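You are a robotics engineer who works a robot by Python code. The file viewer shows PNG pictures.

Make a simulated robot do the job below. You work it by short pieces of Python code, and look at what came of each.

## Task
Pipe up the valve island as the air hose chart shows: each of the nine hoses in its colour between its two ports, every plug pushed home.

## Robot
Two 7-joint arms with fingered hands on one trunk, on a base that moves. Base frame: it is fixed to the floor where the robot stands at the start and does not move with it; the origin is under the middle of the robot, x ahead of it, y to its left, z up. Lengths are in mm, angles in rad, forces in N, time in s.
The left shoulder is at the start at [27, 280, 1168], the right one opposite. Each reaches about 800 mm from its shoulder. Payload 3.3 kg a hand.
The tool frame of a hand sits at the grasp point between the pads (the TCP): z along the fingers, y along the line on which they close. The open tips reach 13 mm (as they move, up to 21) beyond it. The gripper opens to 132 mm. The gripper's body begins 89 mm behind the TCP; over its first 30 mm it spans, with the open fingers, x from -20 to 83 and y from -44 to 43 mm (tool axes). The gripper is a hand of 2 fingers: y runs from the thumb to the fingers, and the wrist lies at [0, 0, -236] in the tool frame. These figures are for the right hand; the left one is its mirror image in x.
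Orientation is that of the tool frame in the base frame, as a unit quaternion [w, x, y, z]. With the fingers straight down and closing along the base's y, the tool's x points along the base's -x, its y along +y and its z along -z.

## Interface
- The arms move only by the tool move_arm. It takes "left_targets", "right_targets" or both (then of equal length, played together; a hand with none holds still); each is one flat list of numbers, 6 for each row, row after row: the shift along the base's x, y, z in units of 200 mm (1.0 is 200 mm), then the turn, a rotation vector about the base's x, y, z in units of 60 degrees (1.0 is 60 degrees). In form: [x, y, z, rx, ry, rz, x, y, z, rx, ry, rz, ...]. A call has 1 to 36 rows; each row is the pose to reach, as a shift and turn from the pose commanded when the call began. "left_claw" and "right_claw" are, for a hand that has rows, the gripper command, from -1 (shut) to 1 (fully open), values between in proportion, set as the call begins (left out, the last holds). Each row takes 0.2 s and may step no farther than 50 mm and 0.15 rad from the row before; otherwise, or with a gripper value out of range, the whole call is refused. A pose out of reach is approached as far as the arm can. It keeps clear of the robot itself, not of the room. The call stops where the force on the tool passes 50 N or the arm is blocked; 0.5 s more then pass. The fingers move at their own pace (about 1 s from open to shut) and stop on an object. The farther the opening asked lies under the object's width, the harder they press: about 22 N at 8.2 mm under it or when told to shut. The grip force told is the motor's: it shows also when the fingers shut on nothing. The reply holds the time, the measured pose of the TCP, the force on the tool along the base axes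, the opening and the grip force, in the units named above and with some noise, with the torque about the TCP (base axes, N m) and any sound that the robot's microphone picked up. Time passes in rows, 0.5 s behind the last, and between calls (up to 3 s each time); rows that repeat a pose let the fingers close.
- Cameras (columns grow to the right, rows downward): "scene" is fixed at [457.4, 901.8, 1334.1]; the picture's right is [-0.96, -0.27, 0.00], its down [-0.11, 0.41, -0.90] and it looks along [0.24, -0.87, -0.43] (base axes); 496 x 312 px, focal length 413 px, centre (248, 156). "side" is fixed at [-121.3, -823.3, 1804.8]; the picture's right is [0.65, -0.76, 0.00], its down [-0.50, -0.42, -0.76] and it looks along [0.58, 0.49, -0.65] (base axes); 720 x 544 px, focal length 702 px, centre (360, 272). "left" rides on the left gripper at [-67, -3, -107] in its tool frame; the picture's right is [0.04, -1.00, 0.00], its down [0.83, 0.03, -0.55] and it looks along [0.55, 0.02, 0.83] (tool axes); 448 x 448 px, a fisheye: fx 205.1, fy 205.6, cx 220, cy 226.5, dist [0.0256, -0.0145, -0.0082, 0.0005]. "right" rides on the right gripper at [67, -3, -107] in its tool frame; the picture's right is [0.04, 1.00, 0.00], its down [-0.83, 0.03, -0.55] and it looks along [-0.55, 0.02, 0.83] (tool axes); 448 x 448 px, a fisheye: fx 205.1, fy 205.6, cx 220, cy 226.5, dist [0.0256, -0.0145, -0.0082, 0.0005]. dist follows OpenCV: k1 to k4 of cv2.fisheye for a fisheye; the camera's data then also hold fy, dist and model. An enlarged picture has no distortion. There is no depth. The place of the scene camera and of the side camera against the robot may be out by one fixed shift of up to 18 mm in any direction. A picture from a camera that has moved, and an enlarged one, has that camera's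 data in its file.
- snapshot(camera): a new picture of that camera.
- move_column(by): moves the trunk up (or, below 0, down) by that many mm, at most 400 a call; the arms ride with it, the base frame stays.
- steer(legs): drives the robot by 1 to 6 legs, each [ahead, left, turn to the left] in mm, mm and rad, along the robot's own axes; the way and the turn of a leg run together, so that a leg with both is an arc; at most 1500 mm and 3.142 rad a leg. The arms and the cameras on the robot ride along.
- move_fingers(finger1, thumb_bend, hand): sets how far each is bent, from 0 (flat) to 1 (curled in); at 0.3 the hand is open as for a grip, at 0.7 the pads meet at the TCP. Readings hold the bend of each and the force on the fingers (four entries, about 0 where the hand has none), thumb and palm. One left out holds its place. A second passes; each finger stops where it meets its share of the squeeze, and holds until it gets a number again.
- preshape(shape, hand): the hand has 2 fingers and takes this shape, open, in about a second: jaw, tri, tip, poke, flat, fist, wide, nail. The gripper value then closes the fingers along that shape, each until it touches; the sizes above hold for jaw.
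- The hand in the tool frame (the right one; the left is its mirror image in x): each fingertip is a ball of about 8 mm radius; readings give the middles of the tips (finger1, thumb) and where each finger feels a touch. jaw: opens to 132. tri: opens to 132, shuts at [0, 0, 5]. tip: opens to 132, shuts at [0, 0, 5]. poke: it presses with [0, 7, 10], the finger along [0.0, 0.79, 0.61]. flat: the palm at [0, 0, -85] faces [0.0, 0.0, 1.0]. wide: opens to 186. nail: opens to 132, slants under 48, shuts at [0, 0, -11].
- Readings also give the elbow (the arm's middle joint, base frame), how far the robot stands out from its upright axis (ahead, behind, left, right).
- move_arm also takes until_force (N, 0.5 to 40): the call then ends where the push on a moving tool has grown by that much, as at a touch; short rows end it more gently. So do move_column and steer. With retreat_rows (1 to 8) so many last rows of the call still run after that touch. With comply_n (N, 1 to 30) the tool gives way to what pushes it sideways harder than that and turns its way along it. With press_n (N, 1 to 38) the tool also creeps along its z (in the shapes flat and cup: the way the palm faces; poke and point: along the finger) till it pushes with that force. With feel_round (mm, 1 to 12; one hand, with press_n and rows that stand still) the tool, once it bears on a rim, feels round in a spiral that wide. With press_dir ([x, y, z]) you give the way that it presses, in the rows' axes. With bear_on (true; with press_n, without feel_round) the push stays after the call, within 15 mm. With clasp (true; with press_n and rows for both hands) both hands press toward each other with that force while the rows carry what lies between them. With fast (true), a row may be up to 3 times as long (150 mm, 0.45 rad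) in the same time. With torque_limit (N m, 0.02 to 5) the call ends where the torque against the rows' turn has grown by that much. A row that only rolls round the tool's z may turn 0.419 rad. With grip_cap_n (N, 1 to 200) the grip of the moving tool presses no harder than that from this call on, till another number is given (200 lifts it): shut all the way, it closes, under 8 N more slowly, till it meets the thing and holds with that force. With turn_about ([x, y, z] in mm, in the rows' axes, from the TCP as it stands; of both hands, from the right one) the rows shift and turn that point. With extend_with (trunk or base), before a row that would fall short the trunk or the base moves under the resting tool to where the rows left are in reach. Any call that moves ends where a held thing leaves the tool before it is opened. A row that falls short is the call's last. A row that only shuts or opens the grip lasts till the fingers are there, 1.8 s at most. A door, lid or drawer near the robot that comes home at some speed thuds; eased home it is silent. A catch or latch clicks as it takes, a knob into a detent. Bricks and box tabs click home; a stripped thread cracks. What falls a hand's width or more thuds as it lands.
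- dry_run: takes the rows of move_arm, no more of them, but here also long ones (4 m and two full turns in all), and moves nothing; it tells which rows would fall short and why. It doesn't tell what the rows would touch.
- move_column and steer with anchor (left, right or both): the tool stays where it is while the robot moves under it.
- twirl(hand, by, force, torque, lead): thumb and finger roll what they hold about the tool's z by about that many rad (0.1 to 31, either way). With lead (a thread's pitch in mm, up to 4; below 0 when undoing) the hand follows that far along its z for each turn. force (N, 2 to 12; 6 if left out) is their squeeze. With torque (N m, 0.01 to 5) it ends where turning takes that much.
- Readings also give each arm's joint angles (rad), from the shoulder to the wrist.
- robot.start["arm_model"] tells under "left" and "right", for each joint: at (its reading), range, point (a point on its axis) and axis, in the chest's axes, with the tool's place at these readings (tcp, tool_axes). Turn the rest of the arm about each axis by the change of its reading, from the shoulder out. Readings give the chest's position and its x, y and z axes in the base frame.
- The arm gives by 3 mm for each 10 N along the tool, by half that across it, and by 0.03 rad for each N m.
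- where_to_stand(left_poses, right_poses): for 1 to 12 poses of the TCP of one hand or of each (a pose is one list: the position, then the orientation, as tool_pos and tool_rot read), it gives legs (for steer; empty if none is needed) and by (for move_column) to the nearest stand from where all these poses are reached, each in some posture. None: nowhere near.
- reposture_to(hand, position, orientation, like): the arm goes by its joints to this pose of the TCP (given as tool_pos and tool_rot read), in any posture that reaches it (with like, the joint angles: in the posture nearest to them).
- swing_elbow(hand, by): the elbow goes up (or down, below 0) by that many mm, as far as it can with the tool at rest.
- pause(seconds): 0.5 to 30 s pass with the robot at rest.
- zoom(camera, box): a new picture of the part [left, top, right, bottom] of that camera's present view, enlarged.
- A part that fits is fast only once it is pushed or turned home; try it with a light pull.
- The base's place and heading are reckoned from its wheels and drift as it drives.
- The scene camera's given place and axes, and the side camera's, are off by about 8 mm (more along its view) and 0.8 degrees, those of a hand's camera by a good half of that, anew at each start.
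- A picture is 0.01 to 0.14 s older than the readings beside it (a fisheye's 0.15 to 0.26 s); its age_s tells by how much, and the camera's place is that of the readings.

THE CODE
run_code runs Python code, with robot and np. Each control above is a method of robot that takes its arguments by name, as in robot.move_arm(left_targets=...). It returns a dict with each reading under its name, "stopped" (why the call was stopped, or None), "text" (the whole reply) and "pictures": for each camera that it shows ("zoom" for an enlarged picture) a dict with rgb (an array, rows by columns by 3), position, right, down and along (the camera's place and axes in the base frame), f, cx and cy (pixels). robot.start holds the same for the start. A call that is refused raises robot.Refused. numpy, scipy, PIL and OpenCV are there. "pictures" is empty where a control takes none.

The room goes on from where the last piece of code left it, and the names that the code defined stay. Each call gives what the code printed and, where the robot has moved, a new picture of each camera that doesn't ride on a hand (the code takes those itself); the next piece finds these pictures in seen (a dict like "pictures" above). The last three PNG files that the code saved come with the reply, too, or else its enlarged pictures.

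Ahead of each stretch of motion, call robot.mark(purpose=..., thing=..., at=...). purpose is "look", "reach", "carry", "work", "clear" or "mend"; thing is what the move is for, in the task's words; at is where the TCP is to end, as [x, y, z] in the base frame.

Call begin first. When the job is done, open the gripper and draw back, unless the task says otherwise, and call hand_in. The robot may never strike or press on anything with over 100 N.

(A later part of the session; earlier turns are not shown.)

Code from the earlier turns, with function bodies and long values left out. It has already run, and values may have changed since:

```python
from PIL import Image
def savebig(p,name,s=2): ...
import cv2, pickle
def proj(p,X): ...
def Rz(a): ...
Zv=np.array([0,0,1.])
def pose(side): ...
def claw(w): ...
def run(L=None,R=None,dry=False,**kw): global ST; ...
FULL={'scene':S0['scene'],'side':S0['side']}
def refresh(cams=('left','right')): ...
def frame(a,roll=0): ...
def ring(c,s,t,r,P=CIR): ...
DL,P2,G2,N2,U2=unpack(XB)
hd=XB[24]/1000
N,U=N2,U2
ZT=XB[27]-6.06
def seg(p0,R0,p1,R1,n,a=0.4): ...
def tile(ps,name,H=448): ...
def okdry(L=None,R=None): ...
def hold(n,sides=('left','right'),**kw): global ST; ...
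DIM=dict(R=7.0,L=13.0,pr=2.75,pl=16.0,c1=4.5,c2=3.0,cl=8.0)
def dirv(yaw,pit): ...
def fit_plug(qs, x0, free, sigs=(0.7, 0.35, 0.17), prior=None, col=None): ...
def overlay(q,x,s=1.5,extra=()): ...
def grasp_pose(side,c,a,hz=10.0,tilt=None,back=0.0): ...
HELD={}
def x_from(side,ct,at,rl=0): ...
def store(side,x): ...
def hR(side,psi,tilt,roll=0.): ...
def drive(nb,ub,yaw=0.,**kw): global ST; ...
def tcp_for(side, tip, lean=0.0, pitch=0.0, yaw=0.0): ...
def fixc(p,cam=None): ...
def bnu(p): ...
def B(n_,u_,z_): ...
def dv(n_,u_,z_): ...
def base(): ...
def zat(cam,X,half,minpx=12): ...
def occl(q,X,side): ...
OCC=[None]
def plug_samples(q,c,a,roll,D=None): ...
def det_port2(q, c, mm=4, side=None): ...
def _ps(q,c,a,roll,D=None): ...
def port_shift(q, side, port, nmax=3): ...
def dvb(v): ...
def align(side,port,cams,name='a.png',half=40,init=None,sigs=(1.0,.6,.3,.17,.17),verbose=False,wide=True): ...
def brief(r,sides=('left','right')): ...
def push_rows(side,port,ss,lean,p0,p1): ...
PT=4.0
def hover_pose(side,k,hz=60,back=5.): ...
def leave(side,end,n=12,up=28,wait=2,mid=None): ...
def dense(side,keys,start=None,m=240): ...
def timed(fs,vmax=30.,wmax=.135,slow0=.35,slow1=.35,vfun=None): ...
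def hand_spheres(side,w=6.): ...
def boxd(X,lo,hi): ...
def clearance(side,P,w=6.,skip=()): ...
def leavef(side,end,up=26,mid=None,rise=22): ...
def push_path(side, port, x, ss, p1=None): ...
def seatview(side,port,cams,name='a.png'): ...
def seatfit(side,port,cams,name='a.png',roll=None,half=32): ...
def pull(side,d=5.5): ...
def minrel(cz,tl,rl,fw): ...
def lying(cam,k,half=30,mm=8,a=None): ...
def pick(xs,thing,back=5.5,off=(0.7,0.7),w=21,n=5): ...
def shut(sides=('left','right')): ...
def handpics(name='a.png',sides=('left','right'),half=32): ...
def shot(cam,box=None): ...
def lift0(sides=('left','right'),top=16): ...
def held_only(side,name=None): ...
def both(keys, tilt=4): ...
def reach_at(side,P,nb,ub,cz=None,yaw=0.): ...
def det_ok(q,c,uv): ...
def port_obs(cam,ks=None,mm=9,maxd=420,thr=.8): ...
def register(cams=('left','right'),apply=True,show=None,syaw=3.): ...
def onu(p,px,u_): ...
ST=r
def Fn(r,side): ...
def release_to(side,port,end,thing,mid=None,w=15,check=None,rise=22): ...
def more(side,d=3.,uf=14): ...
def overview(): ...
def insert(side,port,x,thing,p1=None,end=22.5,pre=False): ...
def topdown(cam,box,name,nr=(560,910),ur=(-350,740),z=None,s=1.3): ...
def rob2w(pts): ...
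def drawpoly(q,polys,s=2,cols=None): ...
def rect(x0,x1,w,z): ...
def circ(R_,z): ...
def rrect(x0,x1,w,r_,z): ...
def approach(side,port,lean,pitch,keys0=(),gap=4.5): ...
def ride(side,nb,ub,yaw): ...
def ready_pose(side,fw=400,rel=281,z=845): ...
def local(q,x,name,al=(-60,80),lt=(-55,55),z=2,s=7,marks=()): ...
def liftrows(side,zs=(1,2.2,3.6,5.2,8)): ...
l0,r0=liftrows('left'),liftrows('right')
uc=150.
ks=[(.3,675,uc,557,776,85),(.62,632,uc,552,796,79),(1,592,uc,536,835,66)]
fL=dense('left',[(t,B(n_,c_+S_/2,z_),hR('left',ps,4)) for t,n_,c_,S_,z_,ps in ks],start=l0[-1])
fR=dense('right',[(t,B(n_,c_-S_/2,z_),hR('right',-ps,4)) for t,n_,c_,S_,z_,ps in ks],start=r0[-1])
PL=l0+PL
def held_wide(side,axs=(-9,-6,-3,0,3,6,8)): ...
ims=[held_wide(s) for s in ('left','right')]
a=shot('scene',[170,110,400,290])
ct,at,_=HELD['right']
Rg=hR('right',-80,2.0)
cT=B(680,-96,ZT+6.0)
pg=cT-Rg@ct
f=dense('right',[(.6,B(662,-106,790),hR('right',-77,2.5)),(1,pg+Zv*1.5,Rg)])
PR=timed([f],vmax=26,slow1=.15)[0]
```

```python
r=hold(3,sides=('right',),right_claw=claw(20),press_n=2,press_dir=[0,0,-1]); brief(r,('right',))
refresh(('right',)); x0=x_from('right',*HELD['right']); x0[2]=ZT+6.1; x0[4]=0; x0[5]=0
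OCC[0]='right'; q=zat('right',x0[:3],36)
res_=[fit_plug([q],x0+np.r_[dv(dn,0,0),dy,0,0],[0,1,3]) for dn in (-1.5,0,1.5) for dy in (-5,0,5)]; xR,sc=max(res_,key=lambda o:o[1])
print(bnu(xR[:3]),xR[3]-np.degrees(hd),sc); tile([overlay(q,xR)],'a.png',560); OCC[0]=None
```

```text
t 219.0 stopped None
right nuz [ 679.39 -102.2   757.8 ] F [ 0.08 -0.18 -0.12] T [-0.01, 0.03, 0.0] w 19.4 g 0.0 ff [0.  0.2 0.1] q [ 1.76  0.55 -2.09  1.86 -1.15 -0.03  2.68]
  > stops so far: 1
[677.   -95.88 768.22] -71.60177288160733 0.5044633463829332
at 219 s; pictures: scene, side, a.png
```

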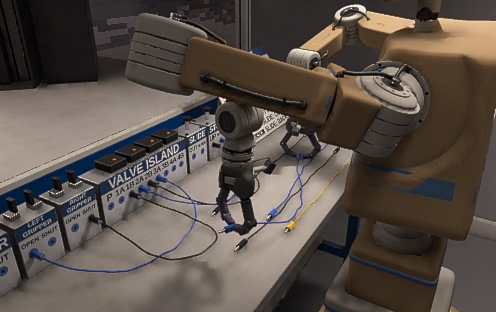

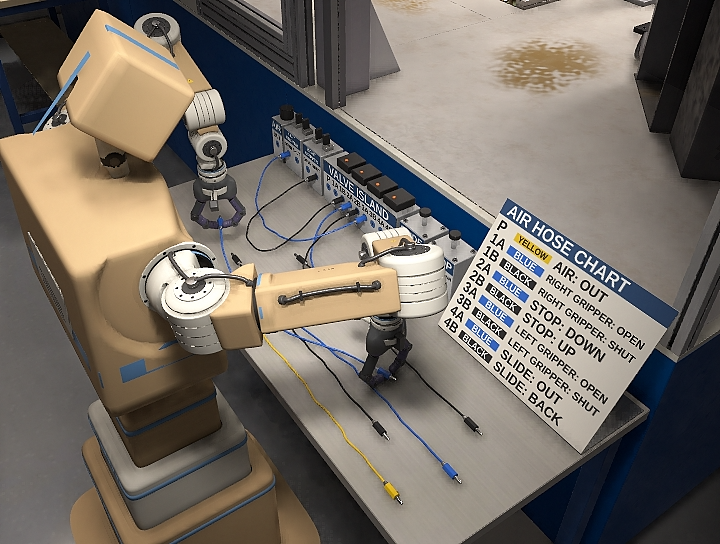

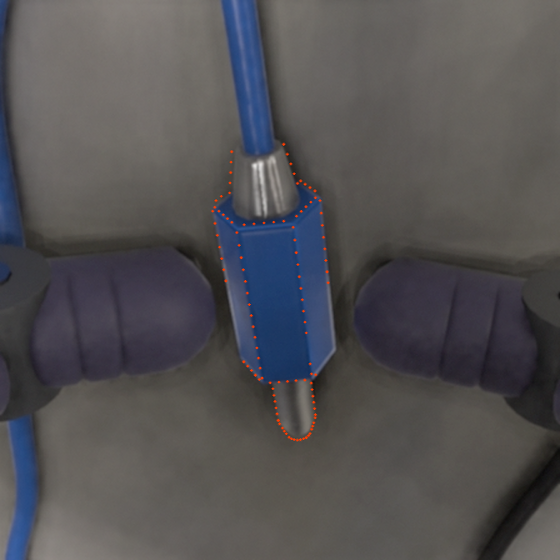

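```python
a=dirv(np.radians(xR[3]),0); g=grasp_pose('right',xR[:3]+np.cross(Zv,a)*(-0.3),a,10.5,tilt=np.radians(PT),back=6.8)
p0,R0=pose('right'); P=seg(p0,R0,np.r_[g[0][:2],p0[2]+0.3],g[1],4)
if okdry(None,P):
    robot.mark(purpose='mend',thing='blue hose for 1A',at=[float(v) for v in P[-1][0]])
    r=run(None,P); r=hold(2,sides=('right',),press_n=3,press_dir=[0,0,-1]); brief(r,('right',))
    handpics('b.png',('right',))
    r=shut(('right',))
    tile([held_only('right')],'a.png',520)
```

```text
t 220.8 stopped None
right nuz [675.85 -89.17 757.3 ] F [ 0.38 -0.56  0.63] T [0.03, 0.02, 0.02] w 19.5 g 0.1 ff [0.6 0.3 0. ] q [ 1.76  0.49 -2.09  1.88 -1.16 -0.05  2.62]
  > stops so far: 1
t 222.5 stopped None
right nuz [676.17 -89.18 757.3 ] F [ 0.24 -0.05  3.1 ] T [0.03, 0.0, 0.02] w 8.7 g 17.9 ff [13.1 11.9  0. ] q [ 1.76  0.49 -2.09  1.88 -1.16 -0.05  2.61]
  > stops so far: 1
score 0.5 right in tool: centre [-8.17 -0.66 -8.88] ahead 8.2 rel tilt 2.0 rel yaw -0.4 roll -0.0 tip [-37.15  -0.87  -7.88]
at 223 s; pictures: scene, side, b.png, a.png
```

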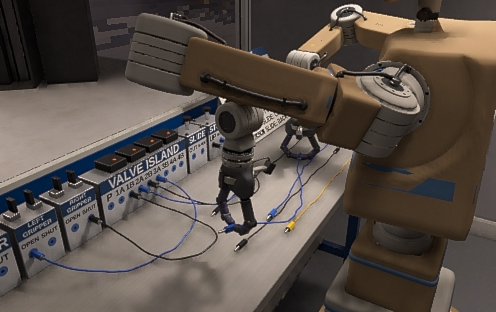

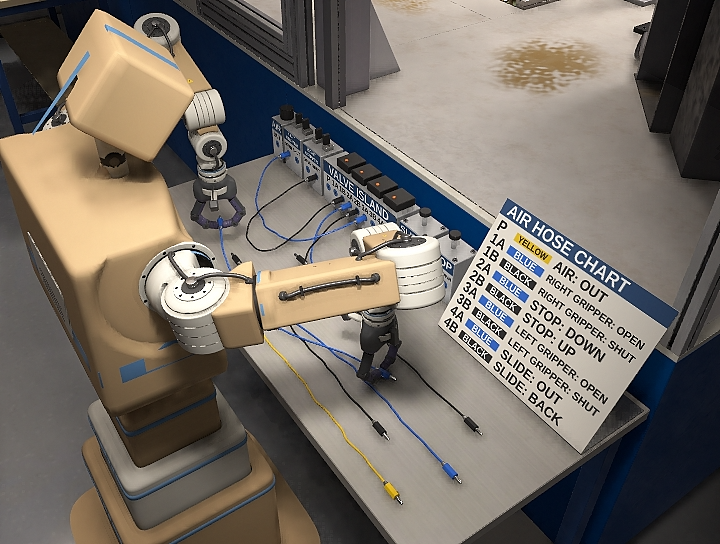

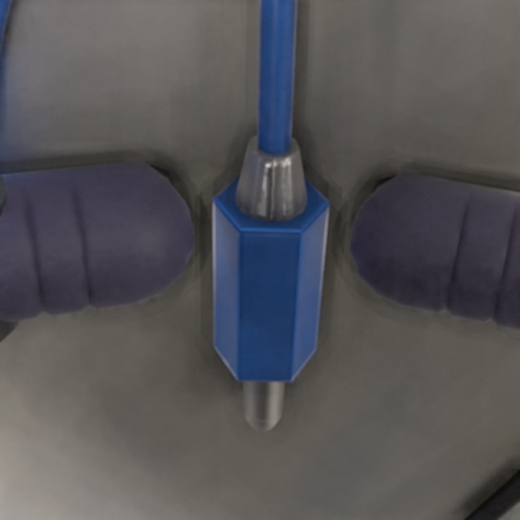

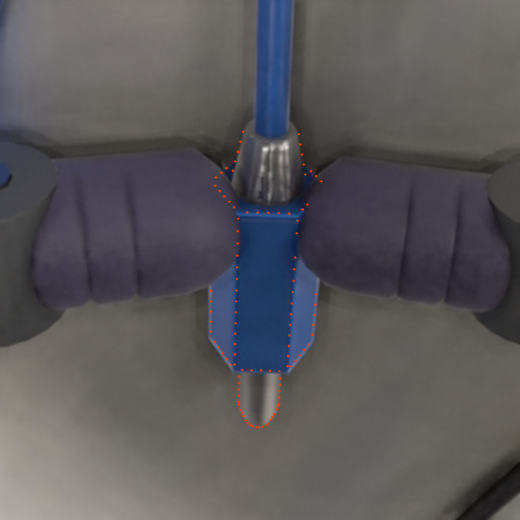

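```python
r0=liftrows('right'); l0=[pose('left')]*len(r0)
fL=dense('left',[(.45,B(606,402,868),hR('left',58,4)),(1,B(640,364,950),hR('left',40,4))])
fR=dense('right',[(.45,B(652,-76,842),hR('right',-58,4)),(1,B(640,-56,950),hR('right',-40,4))],start=r0[-1])
PL,PR=timed([fL,fR],vmax=32,slow0=.3); PL=l0+PL; PR=r0+PR; print(len(PL),[round(float(np.linalg.norm(a[0]-b[0]))) for a,b in zip(PL,PR)])
if okdry(PL,PR):
    robot.mark(purpose='carry',thing='blue hose for 1A',at=[float(v) for v in PL[-1][0]])
    r=run(PL,PR); brief(r)
    ims=[held_only(s) for s in ('left','right')]; tile(ims,'a.png',420)
    tile([FULL['left'],FULL['right']],'b.png',600)
for ub in (350,365,380):
    print(ub,[reach_at('left',tcp_for('left',P2['RGo']+N*s,6,2),348,ub) for s in (-5,22)])
for l in (3,5,6,8): print(l,clearance('left',[tcp_for('left',P2['RGo']+N*16.5,l,2)],6),clearance('left',[tcp_for('left',P2['RGo']+N*16.5,l,2)],16))
```

```text
13 [519, 519, 518, 518, 517, 512, 503, 489, 475, 459, 442, 428, 420]
t 225.6 stopped None
left nuz [639.72 363.05 949.1 ] F [-0.63  0.03  0.  ] T [0.01, -0.05, 0.01] w 4.7 g 22.0 ff [21.4 21.2  0. ] q [ 2.33  0.46 -1.93  2.16 -1.25  0.46  2.36]
right nuz [640.12 -57.51 948.  ] F [0.78 0.54 0.2 ] T [0.0, 0.03, -0.01] w 7.5 g 21.7 ff [17.  16.6  0. ] q [ 2.34  0.48 -1.96  2.18 -1.23  0.45  2.34]
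  > stops so far: 1
score 0.58 left in tool: centre [ 7.58 -0.17 -8.45] ahead 7.6 rel tilt 0.5 rel yaw -0.0 roll 0.0 tip [36.58 -0.17 -8.17]
score 0.6 right in tool: centre [-9.   -0.42 -8.14] ahead 9.0 rel tilt 0.5 rel yaw -0.1 roll -0.4 tip [-37.99  -0.47  -7.86]
350 [(0.0, 0.28, 1.0), (0.0, 0.28, 0.65)]
365 [(0.0, 0.28, 0.98), (0.0, 0.29, 0.62)]
380 [(0.0, 0.28, 0.96), (0.0, 0.31, 0.6)]
3 {'box': (5.7, 0), 'knob': (20.5, 0), 'plug': (1.2, 0)} {'box': (5.7, 0), 'knob': (20.5, 0), 'plug': (-0.4, 0)}
5 {'box': (4.7, 0), 'knob': (20.5, 0), 'plug': (2.5, 0)} {'box': (4.7, 0), 'knob': (20.5, 0), 'plug': (1.0, 0)}
6 {'box': (4.2, 0), 'knob': (20.4, 0), 'plug': (3.1, 0)} {'box': (4.2, 0), 'knob': (20.4, 0), 'plug': (1.7, 0)}
8 {'box': (3.2, 0), 'knob': (20.4, 0), 'plug': (4.4, 0)} {'box': (3.2, 0), 'knob': (20.4, 0), 'plug': (3.1, 0)}
at 226 s; pictures: scene, side, a.png, b.png
```

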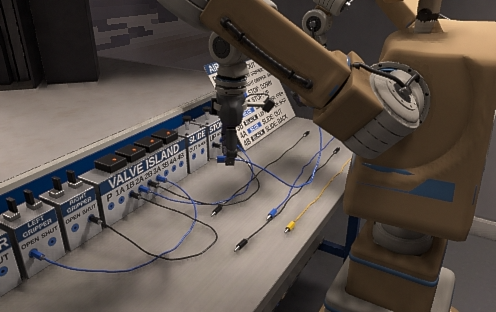

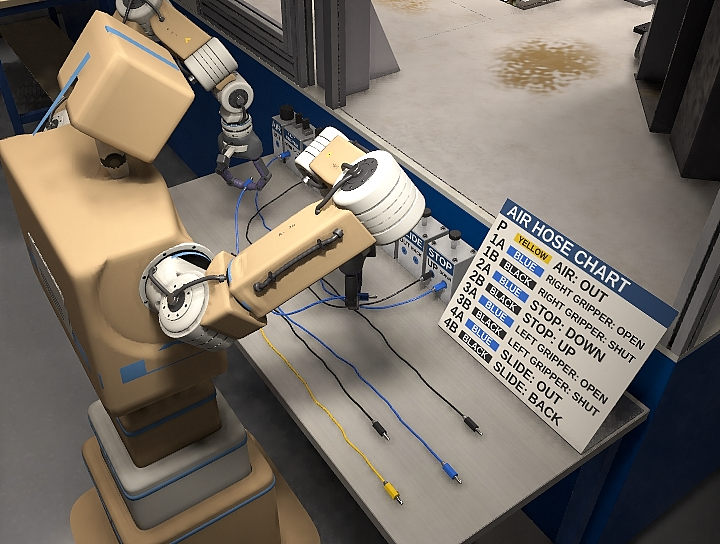

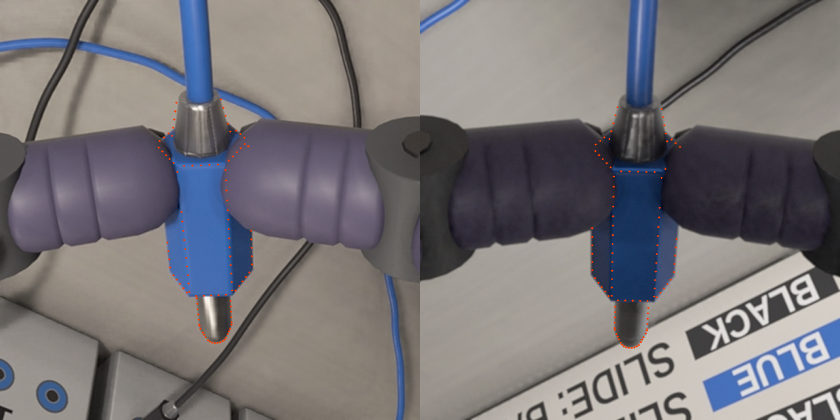

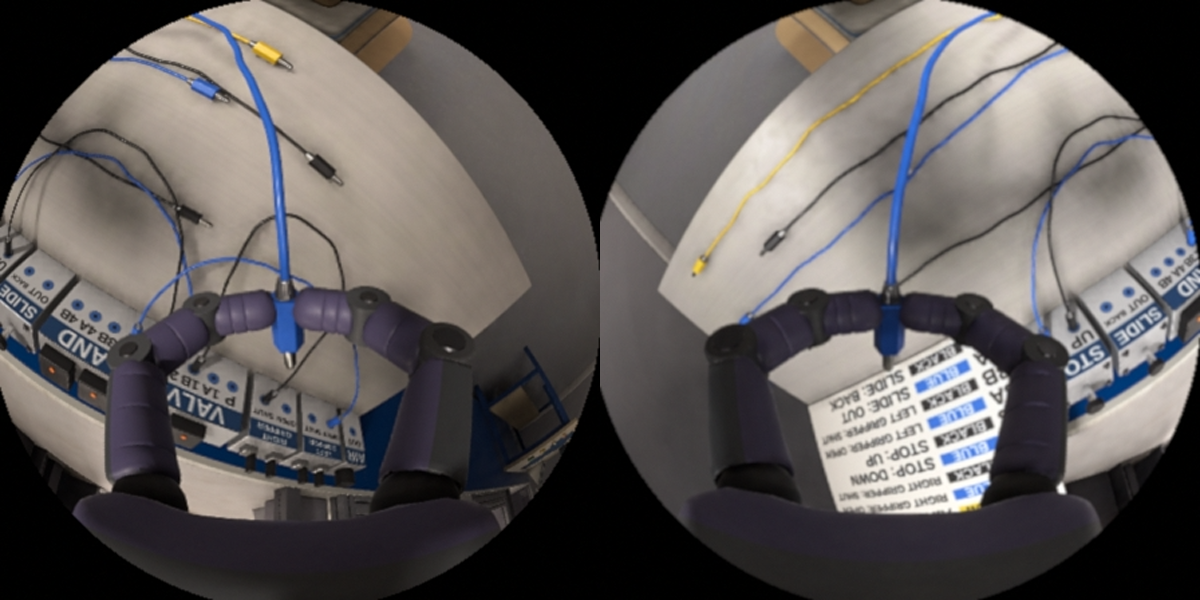

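```python
robot.mark(purpose='carry',thing='blue hose for 1A',at=[float(v) for v in ride('left',350,362,0)])
r=drive(350,362,0); brief(r,()); print(base())
ob=register(); print(base())
im=held_only('left')
fL,gL=approach('left','RGo',6,2.5)
fR=dense('right',[(.85,B(728,226,946),hR('right',-32,4)),(1,B(730,229,945),hR('right',-32,4))])
PL,PR=timed([fL,fR],vmax=28,slow1=.2); print(len(PL),clearance('left',PL),clearance('right',PR))
if len(ob)>=3 and okdry(PL+[tcp_for('left',P2['RGo']+N*22,6,2.5)],PR+PR[-1:]):
    robot.mark(purpose='carry',thing='blue hose plug to RIGHT GRIPPER OPEN',at=[float(v) for v in gL[0]])
    r=run(PL,PR); brief(r)
    x,_=align('left','RGo',['left','scene'],'a.png',half=36)
```

```text
t 228.1 stopped None
  > stops so far: 1
(np.float64(349.8), np.float64(366.3), np.float64(-0.23))
register [('l', 'AIR'), ('l', 'LGs'), ('l', 'P'), ('l', '1A'), ('r', '3B'), ('r', '4A'), ('r', '4B'), ('r', 'SLb')] dn du dz [1.23 3.89 0.01] yaw deg 0.0 rms 0.27
(np.float64(348.6), np.float64(362.4), np.float64(-0.24))
score 0.51 left in tool: centre [ 7.06 -0.17 -8.92] ahead 7.1 rel tilt 0.8 rel yaw -0.0 roll 0.8 tip [36.05 -0.2  -8.52]
11 {'box': (23.0, 10), 'plug': (6.8, 10)} {}
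t 231.3 stopped None
left nuz [863.29 554.46 801.5 ] F [-0.93 -0.37 -1.3 ] T [-0.01, 0.0, -0.02] w 4.6 g 21.8 ff [21.4 21.3  0.1] q [ 1.85  0.22 -2.23  1.19 -0.94  0.42  1.06]
right nuz [730.16 229.54 944.6 ] F [-0.31 -0.71  0.6 ] T [-0.04, 0.03, 0.01] w 7.5 g 22.3 ff [17.1 16.6  0. ] q [ 2.26  0.19 -1.95  1.82 -1.22  0.48  2.17]
  > stops so far: 1
[('left', [('RGo', [1.17, -1.77], 0.64)]), ('scene', [('RGo', [0.19, 0.36], 0.66)])]
    0.471 tip-port [-1.46 -1.84 -1.16] yaw 0.3 pitch 4.3
    0.471 tip-port [-1.48 -1.85 -1.15] yaw 0.2 pitch 4.3
    0.471 tip-port [-1.5  -1.85 -1.17] yaw 0.2 pitch 4.3
left in tool: centre [11.15  1.41 -6.35] ahead 11.1 rel tilt -1.0 rel yaw 0.0 roll 3.9 tip [40.14  1.43 -6.84]
at 231 s; pictures: scene, side, a.png
```

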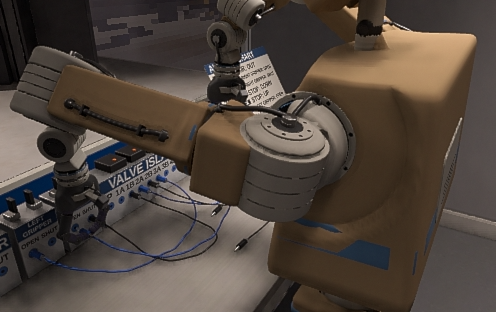

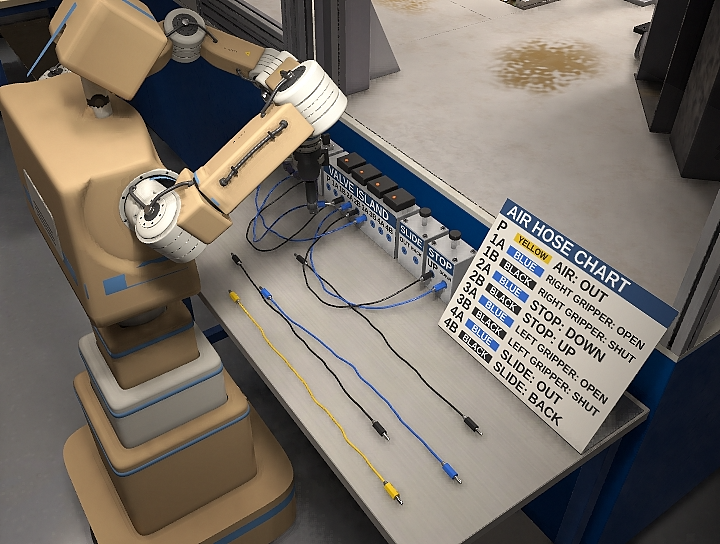

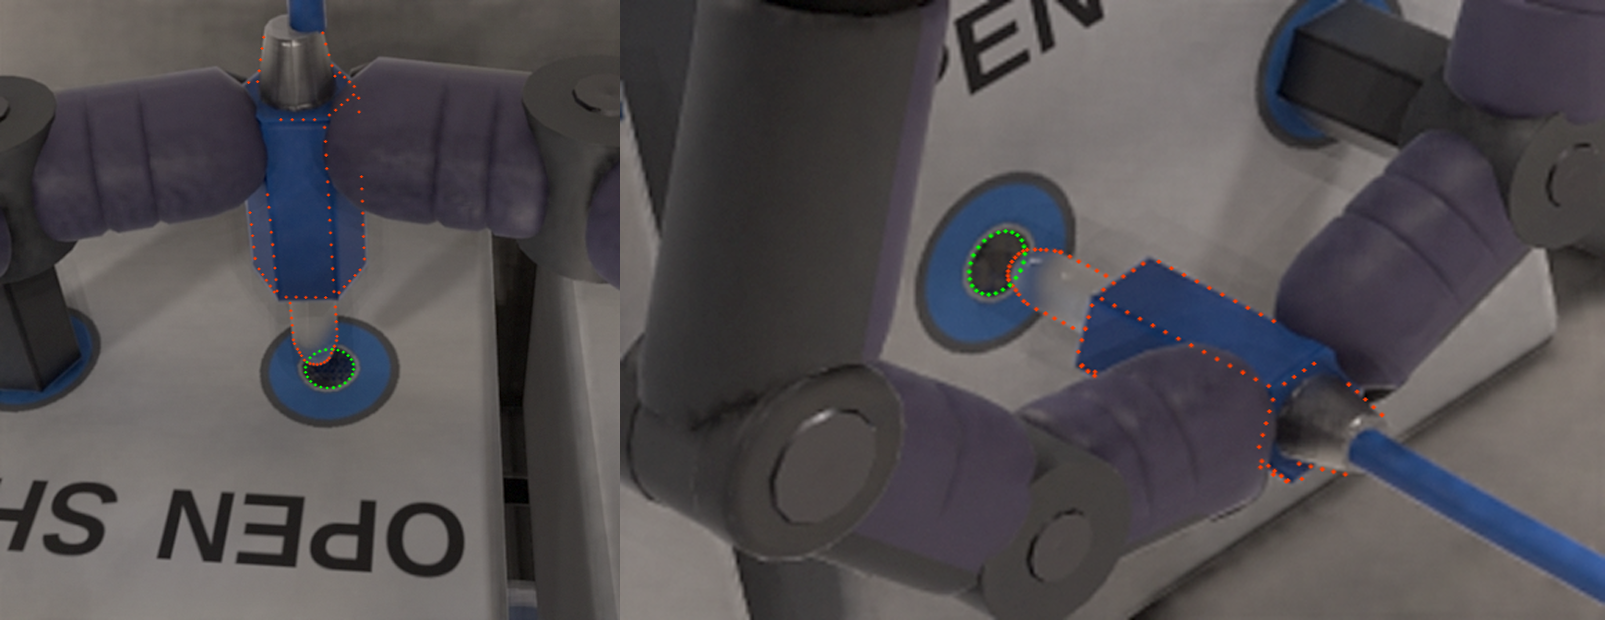

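```python
r=insert('left','RGo',x,'blue hose plug into RIGHT GRIPPER OPEN',pre=True); print(r.get('snap'),r.get('pull'))
seatview('left','RGo',['left','scene'])
```

```text
{'box': (9.8, 1), 'plug': (6.4, 1)}
t 232.5 stopped None
left nuz [869.2  555.95 803.3 ] F [-2.32 -0.98 -0.3 ] T [0.0, 0.01, -0.03] w 4.2 g 22.0 ff [21.8 20.9  0. ] q [ 1.84  0.2  -2.24  1.13 -0.94  0.46  1.03]
  > stops so far: 1
t 234.2 stopped None
left nuz [882.9  554.27 803.7 ] F [-13.13   0.08  -1.4 ] T [-0.01, -0.04, -0.01] w 4.1 g 22.3 ff [21.7 20.1  0.1] q [ 1.8   0.14 -2.24  0.96 -0.99  0.53  0.93]
  > heard: snap
  > stops so far: 1
t 235.3 stopped None
left nuz [882.46 554.35 804.1 ] F [ 4.88 -2.39 -3.16] T [0.03, 0.08, -0.03] w 4.0 g 22.0 ff [22.3 19.3  0. ] q [ 1.81  0.16 -2.21  1.01 -1.    0.49  0.95]
  > stops so far: 1
True 4.8786886992101115
at 235 s; pictures: scene, side, a.png
```

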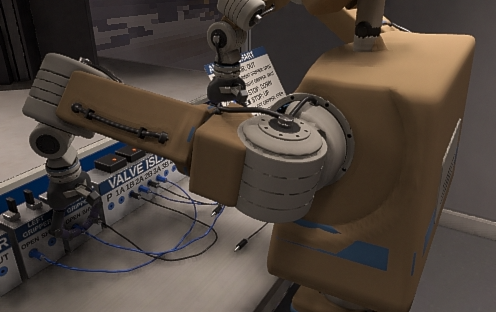

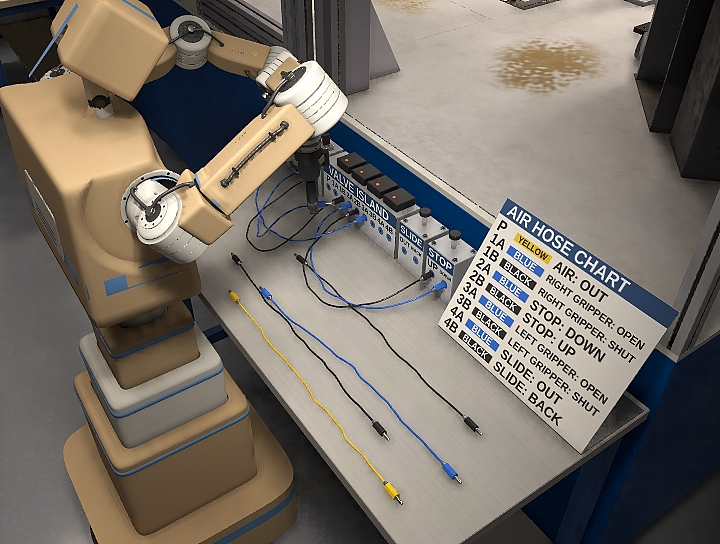

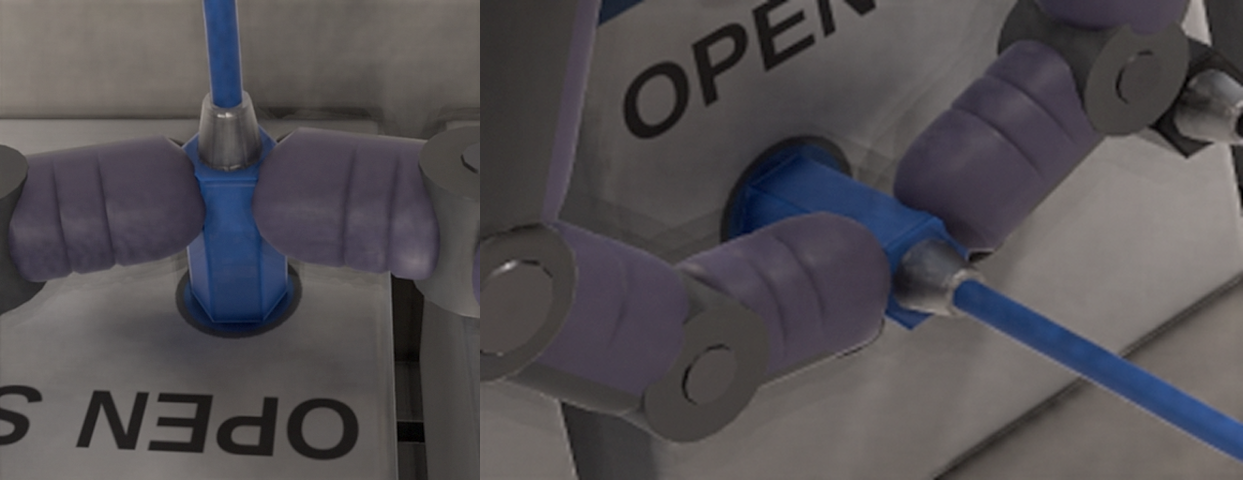

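```python
def legclear(nb,ub,yaw,hl=255,hw=255,rr=90,b0=None):
    b0=b0 or base(); dth=np.radians(yaw-b0[2]); D=np.array([nb-b0[0],ub-b0[1],0]); v=Rz(-np.radians(b0[2]))@D; v=Rz(-dth/2)@v/np.sinc(dth/2/np.pi); m=1e9; mt=1e9
    legs=[np.array([n_,u_,0.]) for n_ in (528,548,568) for u_ in (682,702,722,-400,-420,-440)]
    for t in np.linspace(0,1,21):
        th=np.radians(b0[2])+dth*t; c=np.array([b0[0],b0[1],0])+Rz(np.radians(b0[2])+dth*t/2)@v*t*np.sinc(dth*t/2/np.pi)
        for L_ in legs:
            d=np.abs((Rz(-th)@(L_-c))[:2])-[hl-rr,hw-rr]; m=min(m,np.linalg.norm(np.maximum(d,0))+min(max(d),0)-rr)
        mt=min(mt,487-c[0]-117*(abs(np.cos(th))+abs(np.sin(th))))
    return round(m,1),round(mt,1)
r=release_to('left','RGo',ready_pose('left',z=855),'blue hose plug in RIGHT GRIPPER OPEN',w=16)
st=(301,430,30); print(legclear(*st),[reach_at('right',tcp_for('right',P2['1A']+N*s,13,3),*st[:2],yaw=st[2]) for s in (-5,22)],bnu(ride('right',*st)))
if r is not None and r['stopped'] is None and legclear(*st)[0]>25:
    robot.mark(purpose='carry',thing='blue hose plug to 1A',at=[float(v) for v in ride('right',*st)])
    r=drive(*st); brief(r); print(base())
    ob=register(cams=('right',),show='a.png',syaw=12.); print(base())
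    im=held_only('right'); tile([FULL['right']],'b.png',700)
```

```text
17 {'box': (8.0, 0), 'knob': (23.7, 1), 'plug': (3.3, 1)}
t 241.2 stopped None
left nuz [748.15 643.   856.9 ] F [-0.15  0.16 -0.4 ] T [-0.01, -0.01, 0.0] w 15.6 g 0.1 ff [0.1 0.1 0.1] q [ 2.03  0.56 -2.06  1.84 -1.3   0.24  2.79]
  > stops so far: 1
(np.float64(24.7), np.float64(14.5)) [(0.0, 0.15, 1.04), (0.0, 0.12, 0.75)] [697.17 506.78 943.9 ]
at 241 s; pictures: scene, side
```

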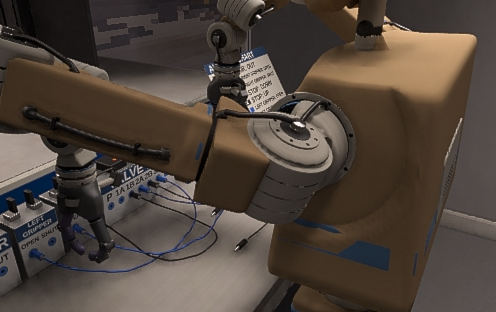

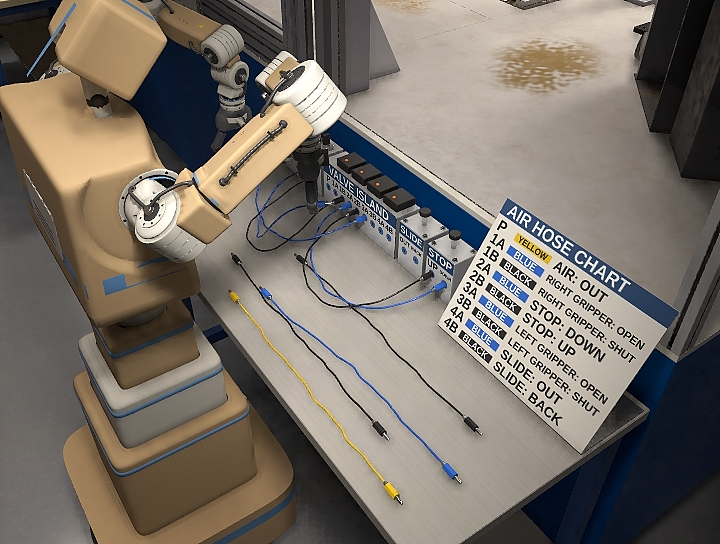

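```python
for st in ((296,420,32),(292,415,34),(295,425,32),(290,410,35)):
    print(st,legclear(*st),[reach_at('right',tcp_for('right',P2['1A']+N*s,13,3),*st[:2],yaw=st[2]) for s in (-5,22)],bnu(ride('right',*st)))
st=(292,415,34)
robot.mark(purpose='carry',thing='blue hose plug to 1A',at=[float(v) for v in ride('right',*st)])
r=drive(*st); brief(r); print(base())
ob=register(cams=('right',),show='a.png',syaw=12.); print(base())
im=held_only('right'); tile([FULL['right']],'b.png',700)
```

```text
(296, 420, 32) (np.float64(29.9), np.float64(15.7)) [(0.0, 0.15, 1.04), (0.0, 0.12, 0.75)] [689.25 510.56 943.9 ]
(292, 415, 34) (np.float64(32.5), np.float64(16.2)) [(0.0, 0.15, 1.07), (0.0, 0.12, 0.8)] [681.85 519.23 943.9 ]
(295, 425, 32) (np.float64(28.3), np.float64(15.8)) [(0.0, 0.15, 1.06), (0.0, 0.12, 0.78)] [688.25 515.56 943.9 ]
(290, 410, 35) (np.float64(34.6), np.float64(16.5)) [(0.0, 0.15, 1.07), (0.0, 0.12, 0.81)] [677.97 521.02 943.9 ]
t 243.3 stopped None
left nuz [457.71 872.29 856.  ] F [-0.77  0.51 -0.6 ] T [0.0, 0.01, 0.0] w 15.6 g 0.1 ff [0.  0.1 0. ] q [ 2.03  0.56 -2.06  1.83 -1.3   0.24  2.79]
right nuz [680.11 524.6  943.3 ] F [ 0.6   0.07 -0.8 ] T [-0.01, 0.0, -0.01] w 7.3 g 22.5 ff [17.9 17.5  0.1] q [ 2.26  0.19 -1.95  1.82 -1.22  0.48  2.17]
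  > stops so far: 1
(np.float64(296.0), np.float64(413.7), np.float64(34.94))
register [('r', 'LGs'), ('r', 'P'), ('r', '1A')] dn du dz [-3.88  5.23 -0.05] yaw deg 0.06 rms 0.38
(np.float64(299.8), np.float64(409.1), np.float64(34.89))
score 0.51 right in tool: centre [-9.14 -0.45 -8.  ] ahead 9.1 rel tilt 0.3 rel yaw -0.2 roll 2.9 tip [-38.14  -0.57  -7.87]
at 243 s; pictures: scene, side, a.png, b.png
```

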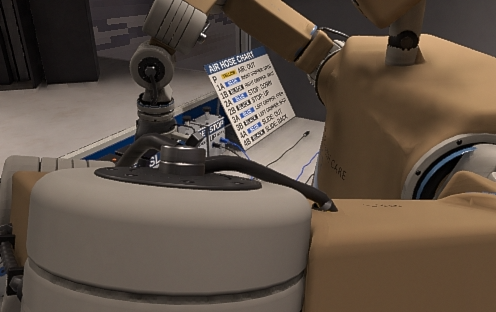

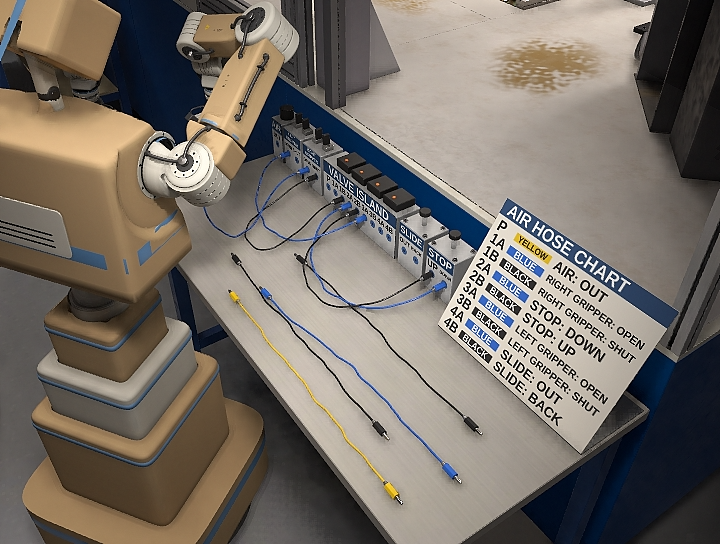

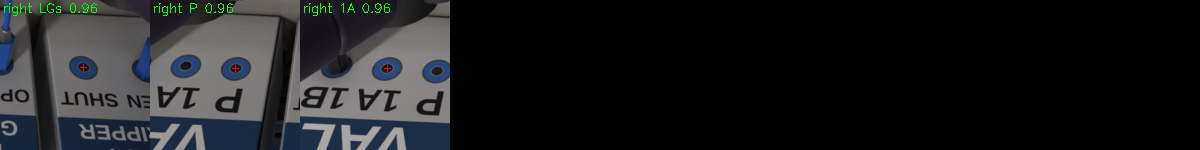

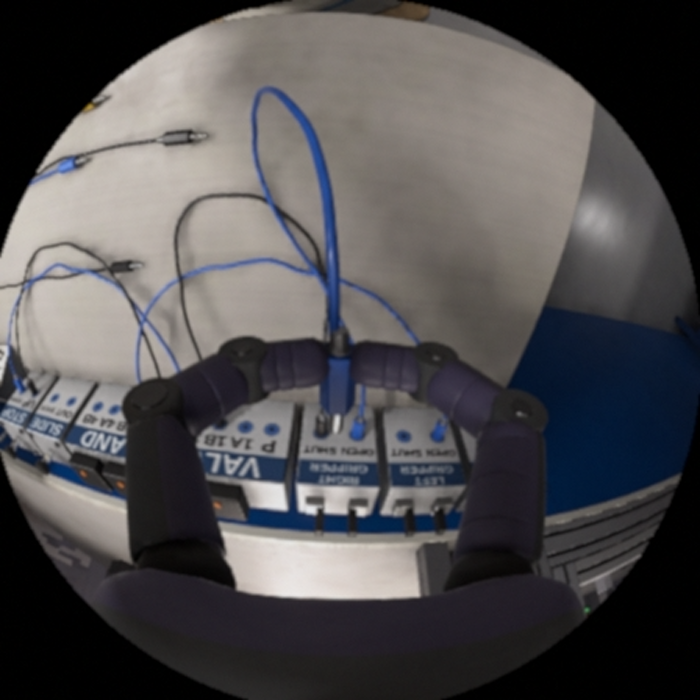

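```python
fR,gR=approach('right','1A',13,2.5,gap=5)
PR=timed([fR],vmax=28,slow1=.2)[0]; print(len(PR),clearance('right',PR),clearance('right',[tcp_for('right',P2['1A']+N*16.5,13,2.5)]))
if okdry(None,PR+[tcp_for('right',P2['1A']+N*22,13,2.5)]):
    robot.mark(purpose='carry',thing='blue hose plug to 1A',at=[float(v) for v in gR[0]])
    r=run(None,PR); brief(r,('right',))
    x,_=align('right','1A',['right','side'],'a.png',half=36)
```

```text
12 {'box': (23.5, 11), 'plug': (8.6, 11)} {'box': (2.6, 0), 'valve': (14.5, 0), 'knob': (22.2, 0), 'plug': (1.6, 0)}
t 246.1 stopped None
right nuz [861.99 421.49 803.1 ] F [ 0.69 -0.95  0.3 ] T [-0.05, -0.01, 0.01] w 7.3 g 22.1 ff [17.9 17.8  0. ] q [ 1.88  0.22 -2.39  1.19 -1.18  0.45  1.52]
  > stops so far: 1
[('right', [('1A', [1.44, 1.36], 0.67)]), ('side', [('1A', [0.2, 0.26], 0.63)])]
    0.375 tip-port [-3.91 -2.73  1.3 ] yaw 0.5 pitch 4.3
    0.355 tip-port [-6.17 -2.07  3.32] yaw 0.6 pitch 3.6
    0.352 tip-port [-6.25 -2.1   3.37] yaw 0.5 pitch 3.6
right in tool: centre [-10.    -1.96  -7.16] ahead 10.0 rel tilt -1.3 rel yaw -0.0 roll 3.5 tip [-39.    -1.98  -7.84]
at 246 s; pictures: scene, side, a.png
```

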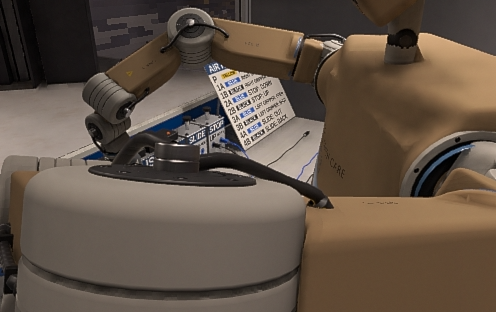

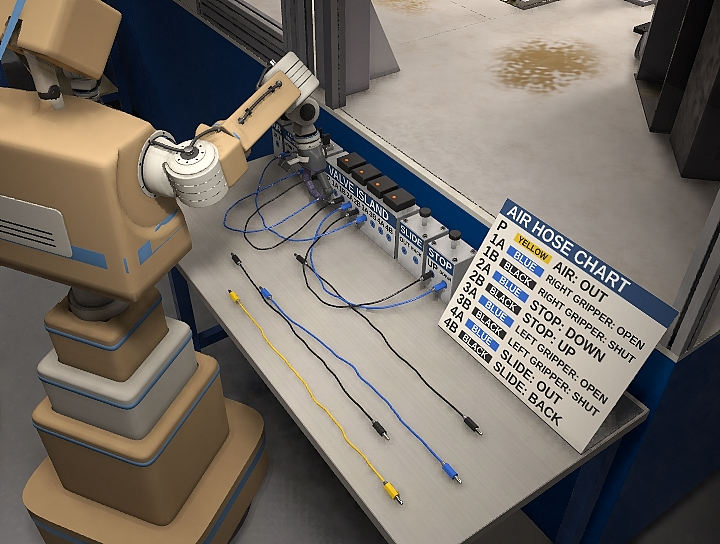

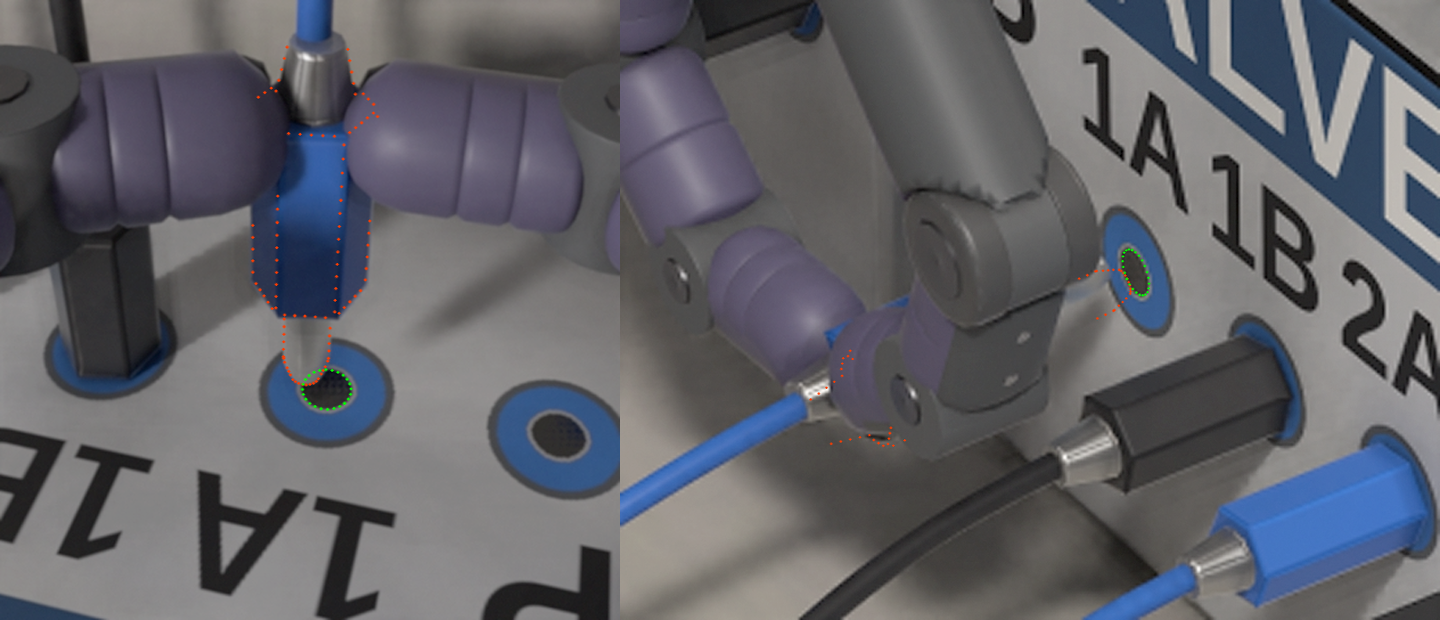

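```python
qs=_; qh,qf=qs
def slide(x,qh,d):
    v=x[:3]-qh['position']; y=x.copy(); y[:3]=qh['position']+v*(1+d/np.linalg.norm(v)); return y
OCC[0]=None; ims=[]
qz=zat('side',P2['1A']-N*24,26,8); qz=dict(qz); qz['position']=qf['position']
for d in (0,-2,-3,-4):
    y=slide(x,qh,d); y[4]=3
    print(d,dvb(y[:3]+29*dirv(*np.radians(y[3:5]))-P2['1A'])); ims.append(overlay(qz,y,extra=[ring(P2['1A'],U,Zv,3.3)]))
tile(ims[:2],'a.png',600); tile(ims[2:],'b.png',600)
```

```text
0 [-3.86 -2.72  0.64]
-2 [-5.19 -2.39  2.1 ]
-3 [-5.85 -2.23  2.83]
-4 [-6.51 -2.06  3.56]
at 246 s; pictures: a.png, b.png
```

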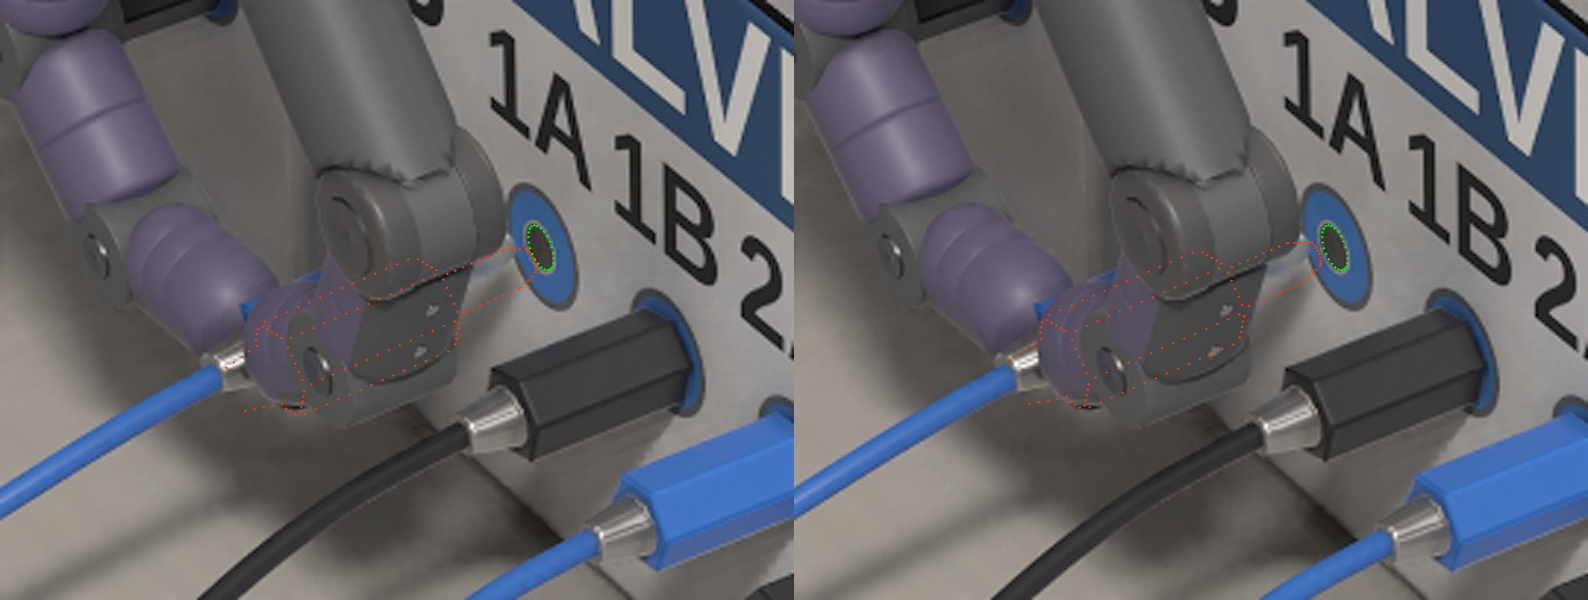

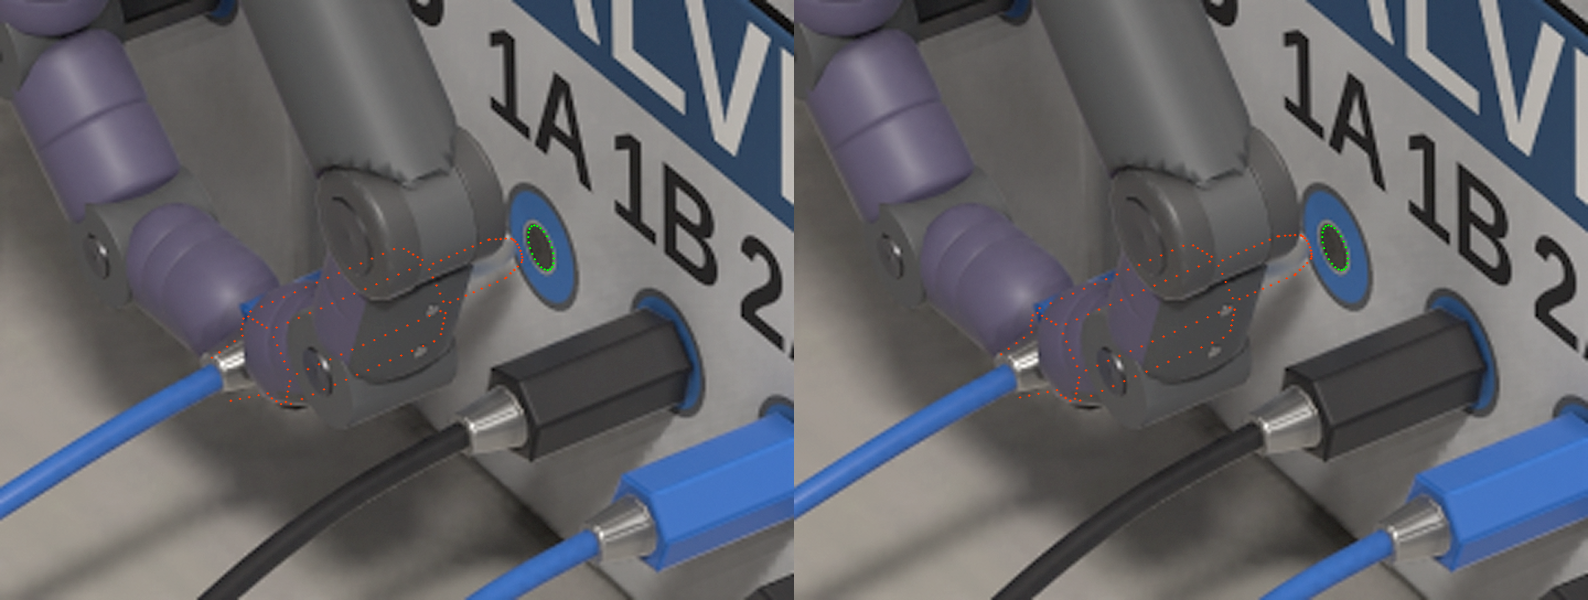

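```python
def big(q,pts,s=2.2):
    im=np.ascontiguousarray(cv2.resize((255*(q['rgb']/255.)**.8).astype(np.uint8),None,fx=s,fy=s,interpolation=cv2.INTER_CUBIC))
    for X,col in pts:
        for uv in np.atleast_2d(proj(q,X)): cv2.circle(im,tuple(int(v) for v in np.round((uv+.5)*s-.5)),1,col,-1)
    return im
def wire(c,a):
    a,s_,t_=frame(a); return np.vstack([ring(c+a*d,s_,t_,r_) for d,r_ in ((-21.5,3.1),(-13,4.3),(24,3))]+[(c+a*29)[None]])
print(DIM)
y=slide(x,qh,-4); y[4]=3
pts=[(wire(P2['1B']-N*13,N),(255,0,0)),(wire(P2['2A']-N*13,N),(255,0,0)),(wire(y[:3],dirv(*np.radians(y[3:5]))),(255,255,0))]
Image.fromarray(big(qz,pts)).save('a.png')
pts=[(wire(P2['1B']-N*13,N),(255,0,0)),(wire(y[:3],dirv(*np.radians(y[3:5]))),(255,255,0))]
Image.fromarray(big(qh,pts)).save('b.png')
def intool2(x):
    p0,R0=pose('right'); return R0.T@(x[:3]-qh['position'])
for d in (0,-2,-4): print(d,intool2(slide(x,qh,d)))
q_=fixc(FULL['right'],'right'); p0,R0=pose('right'); print('cam in tool',R0.T@(q_['position']-p0),'shift',dvb(qh['position']-q_['position']))
```

```text
{'R': 7.0, 'L': 13.0, 'pr': 2.95, 'pl': 16.0, 'c1': 4.7, 'c2': 3.1, 'cl': 8.0}
0 [-76.37   1.2   96.38]
-2 [-75.12   1.18  94.82]
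-4 [-73.88   1.16  93.25]
cam in tool [  65.28   -1.67 -104.3 ] shift [-1.06 -1.62 -0.45]
at 246 s; pictures: a.png, b.png
```

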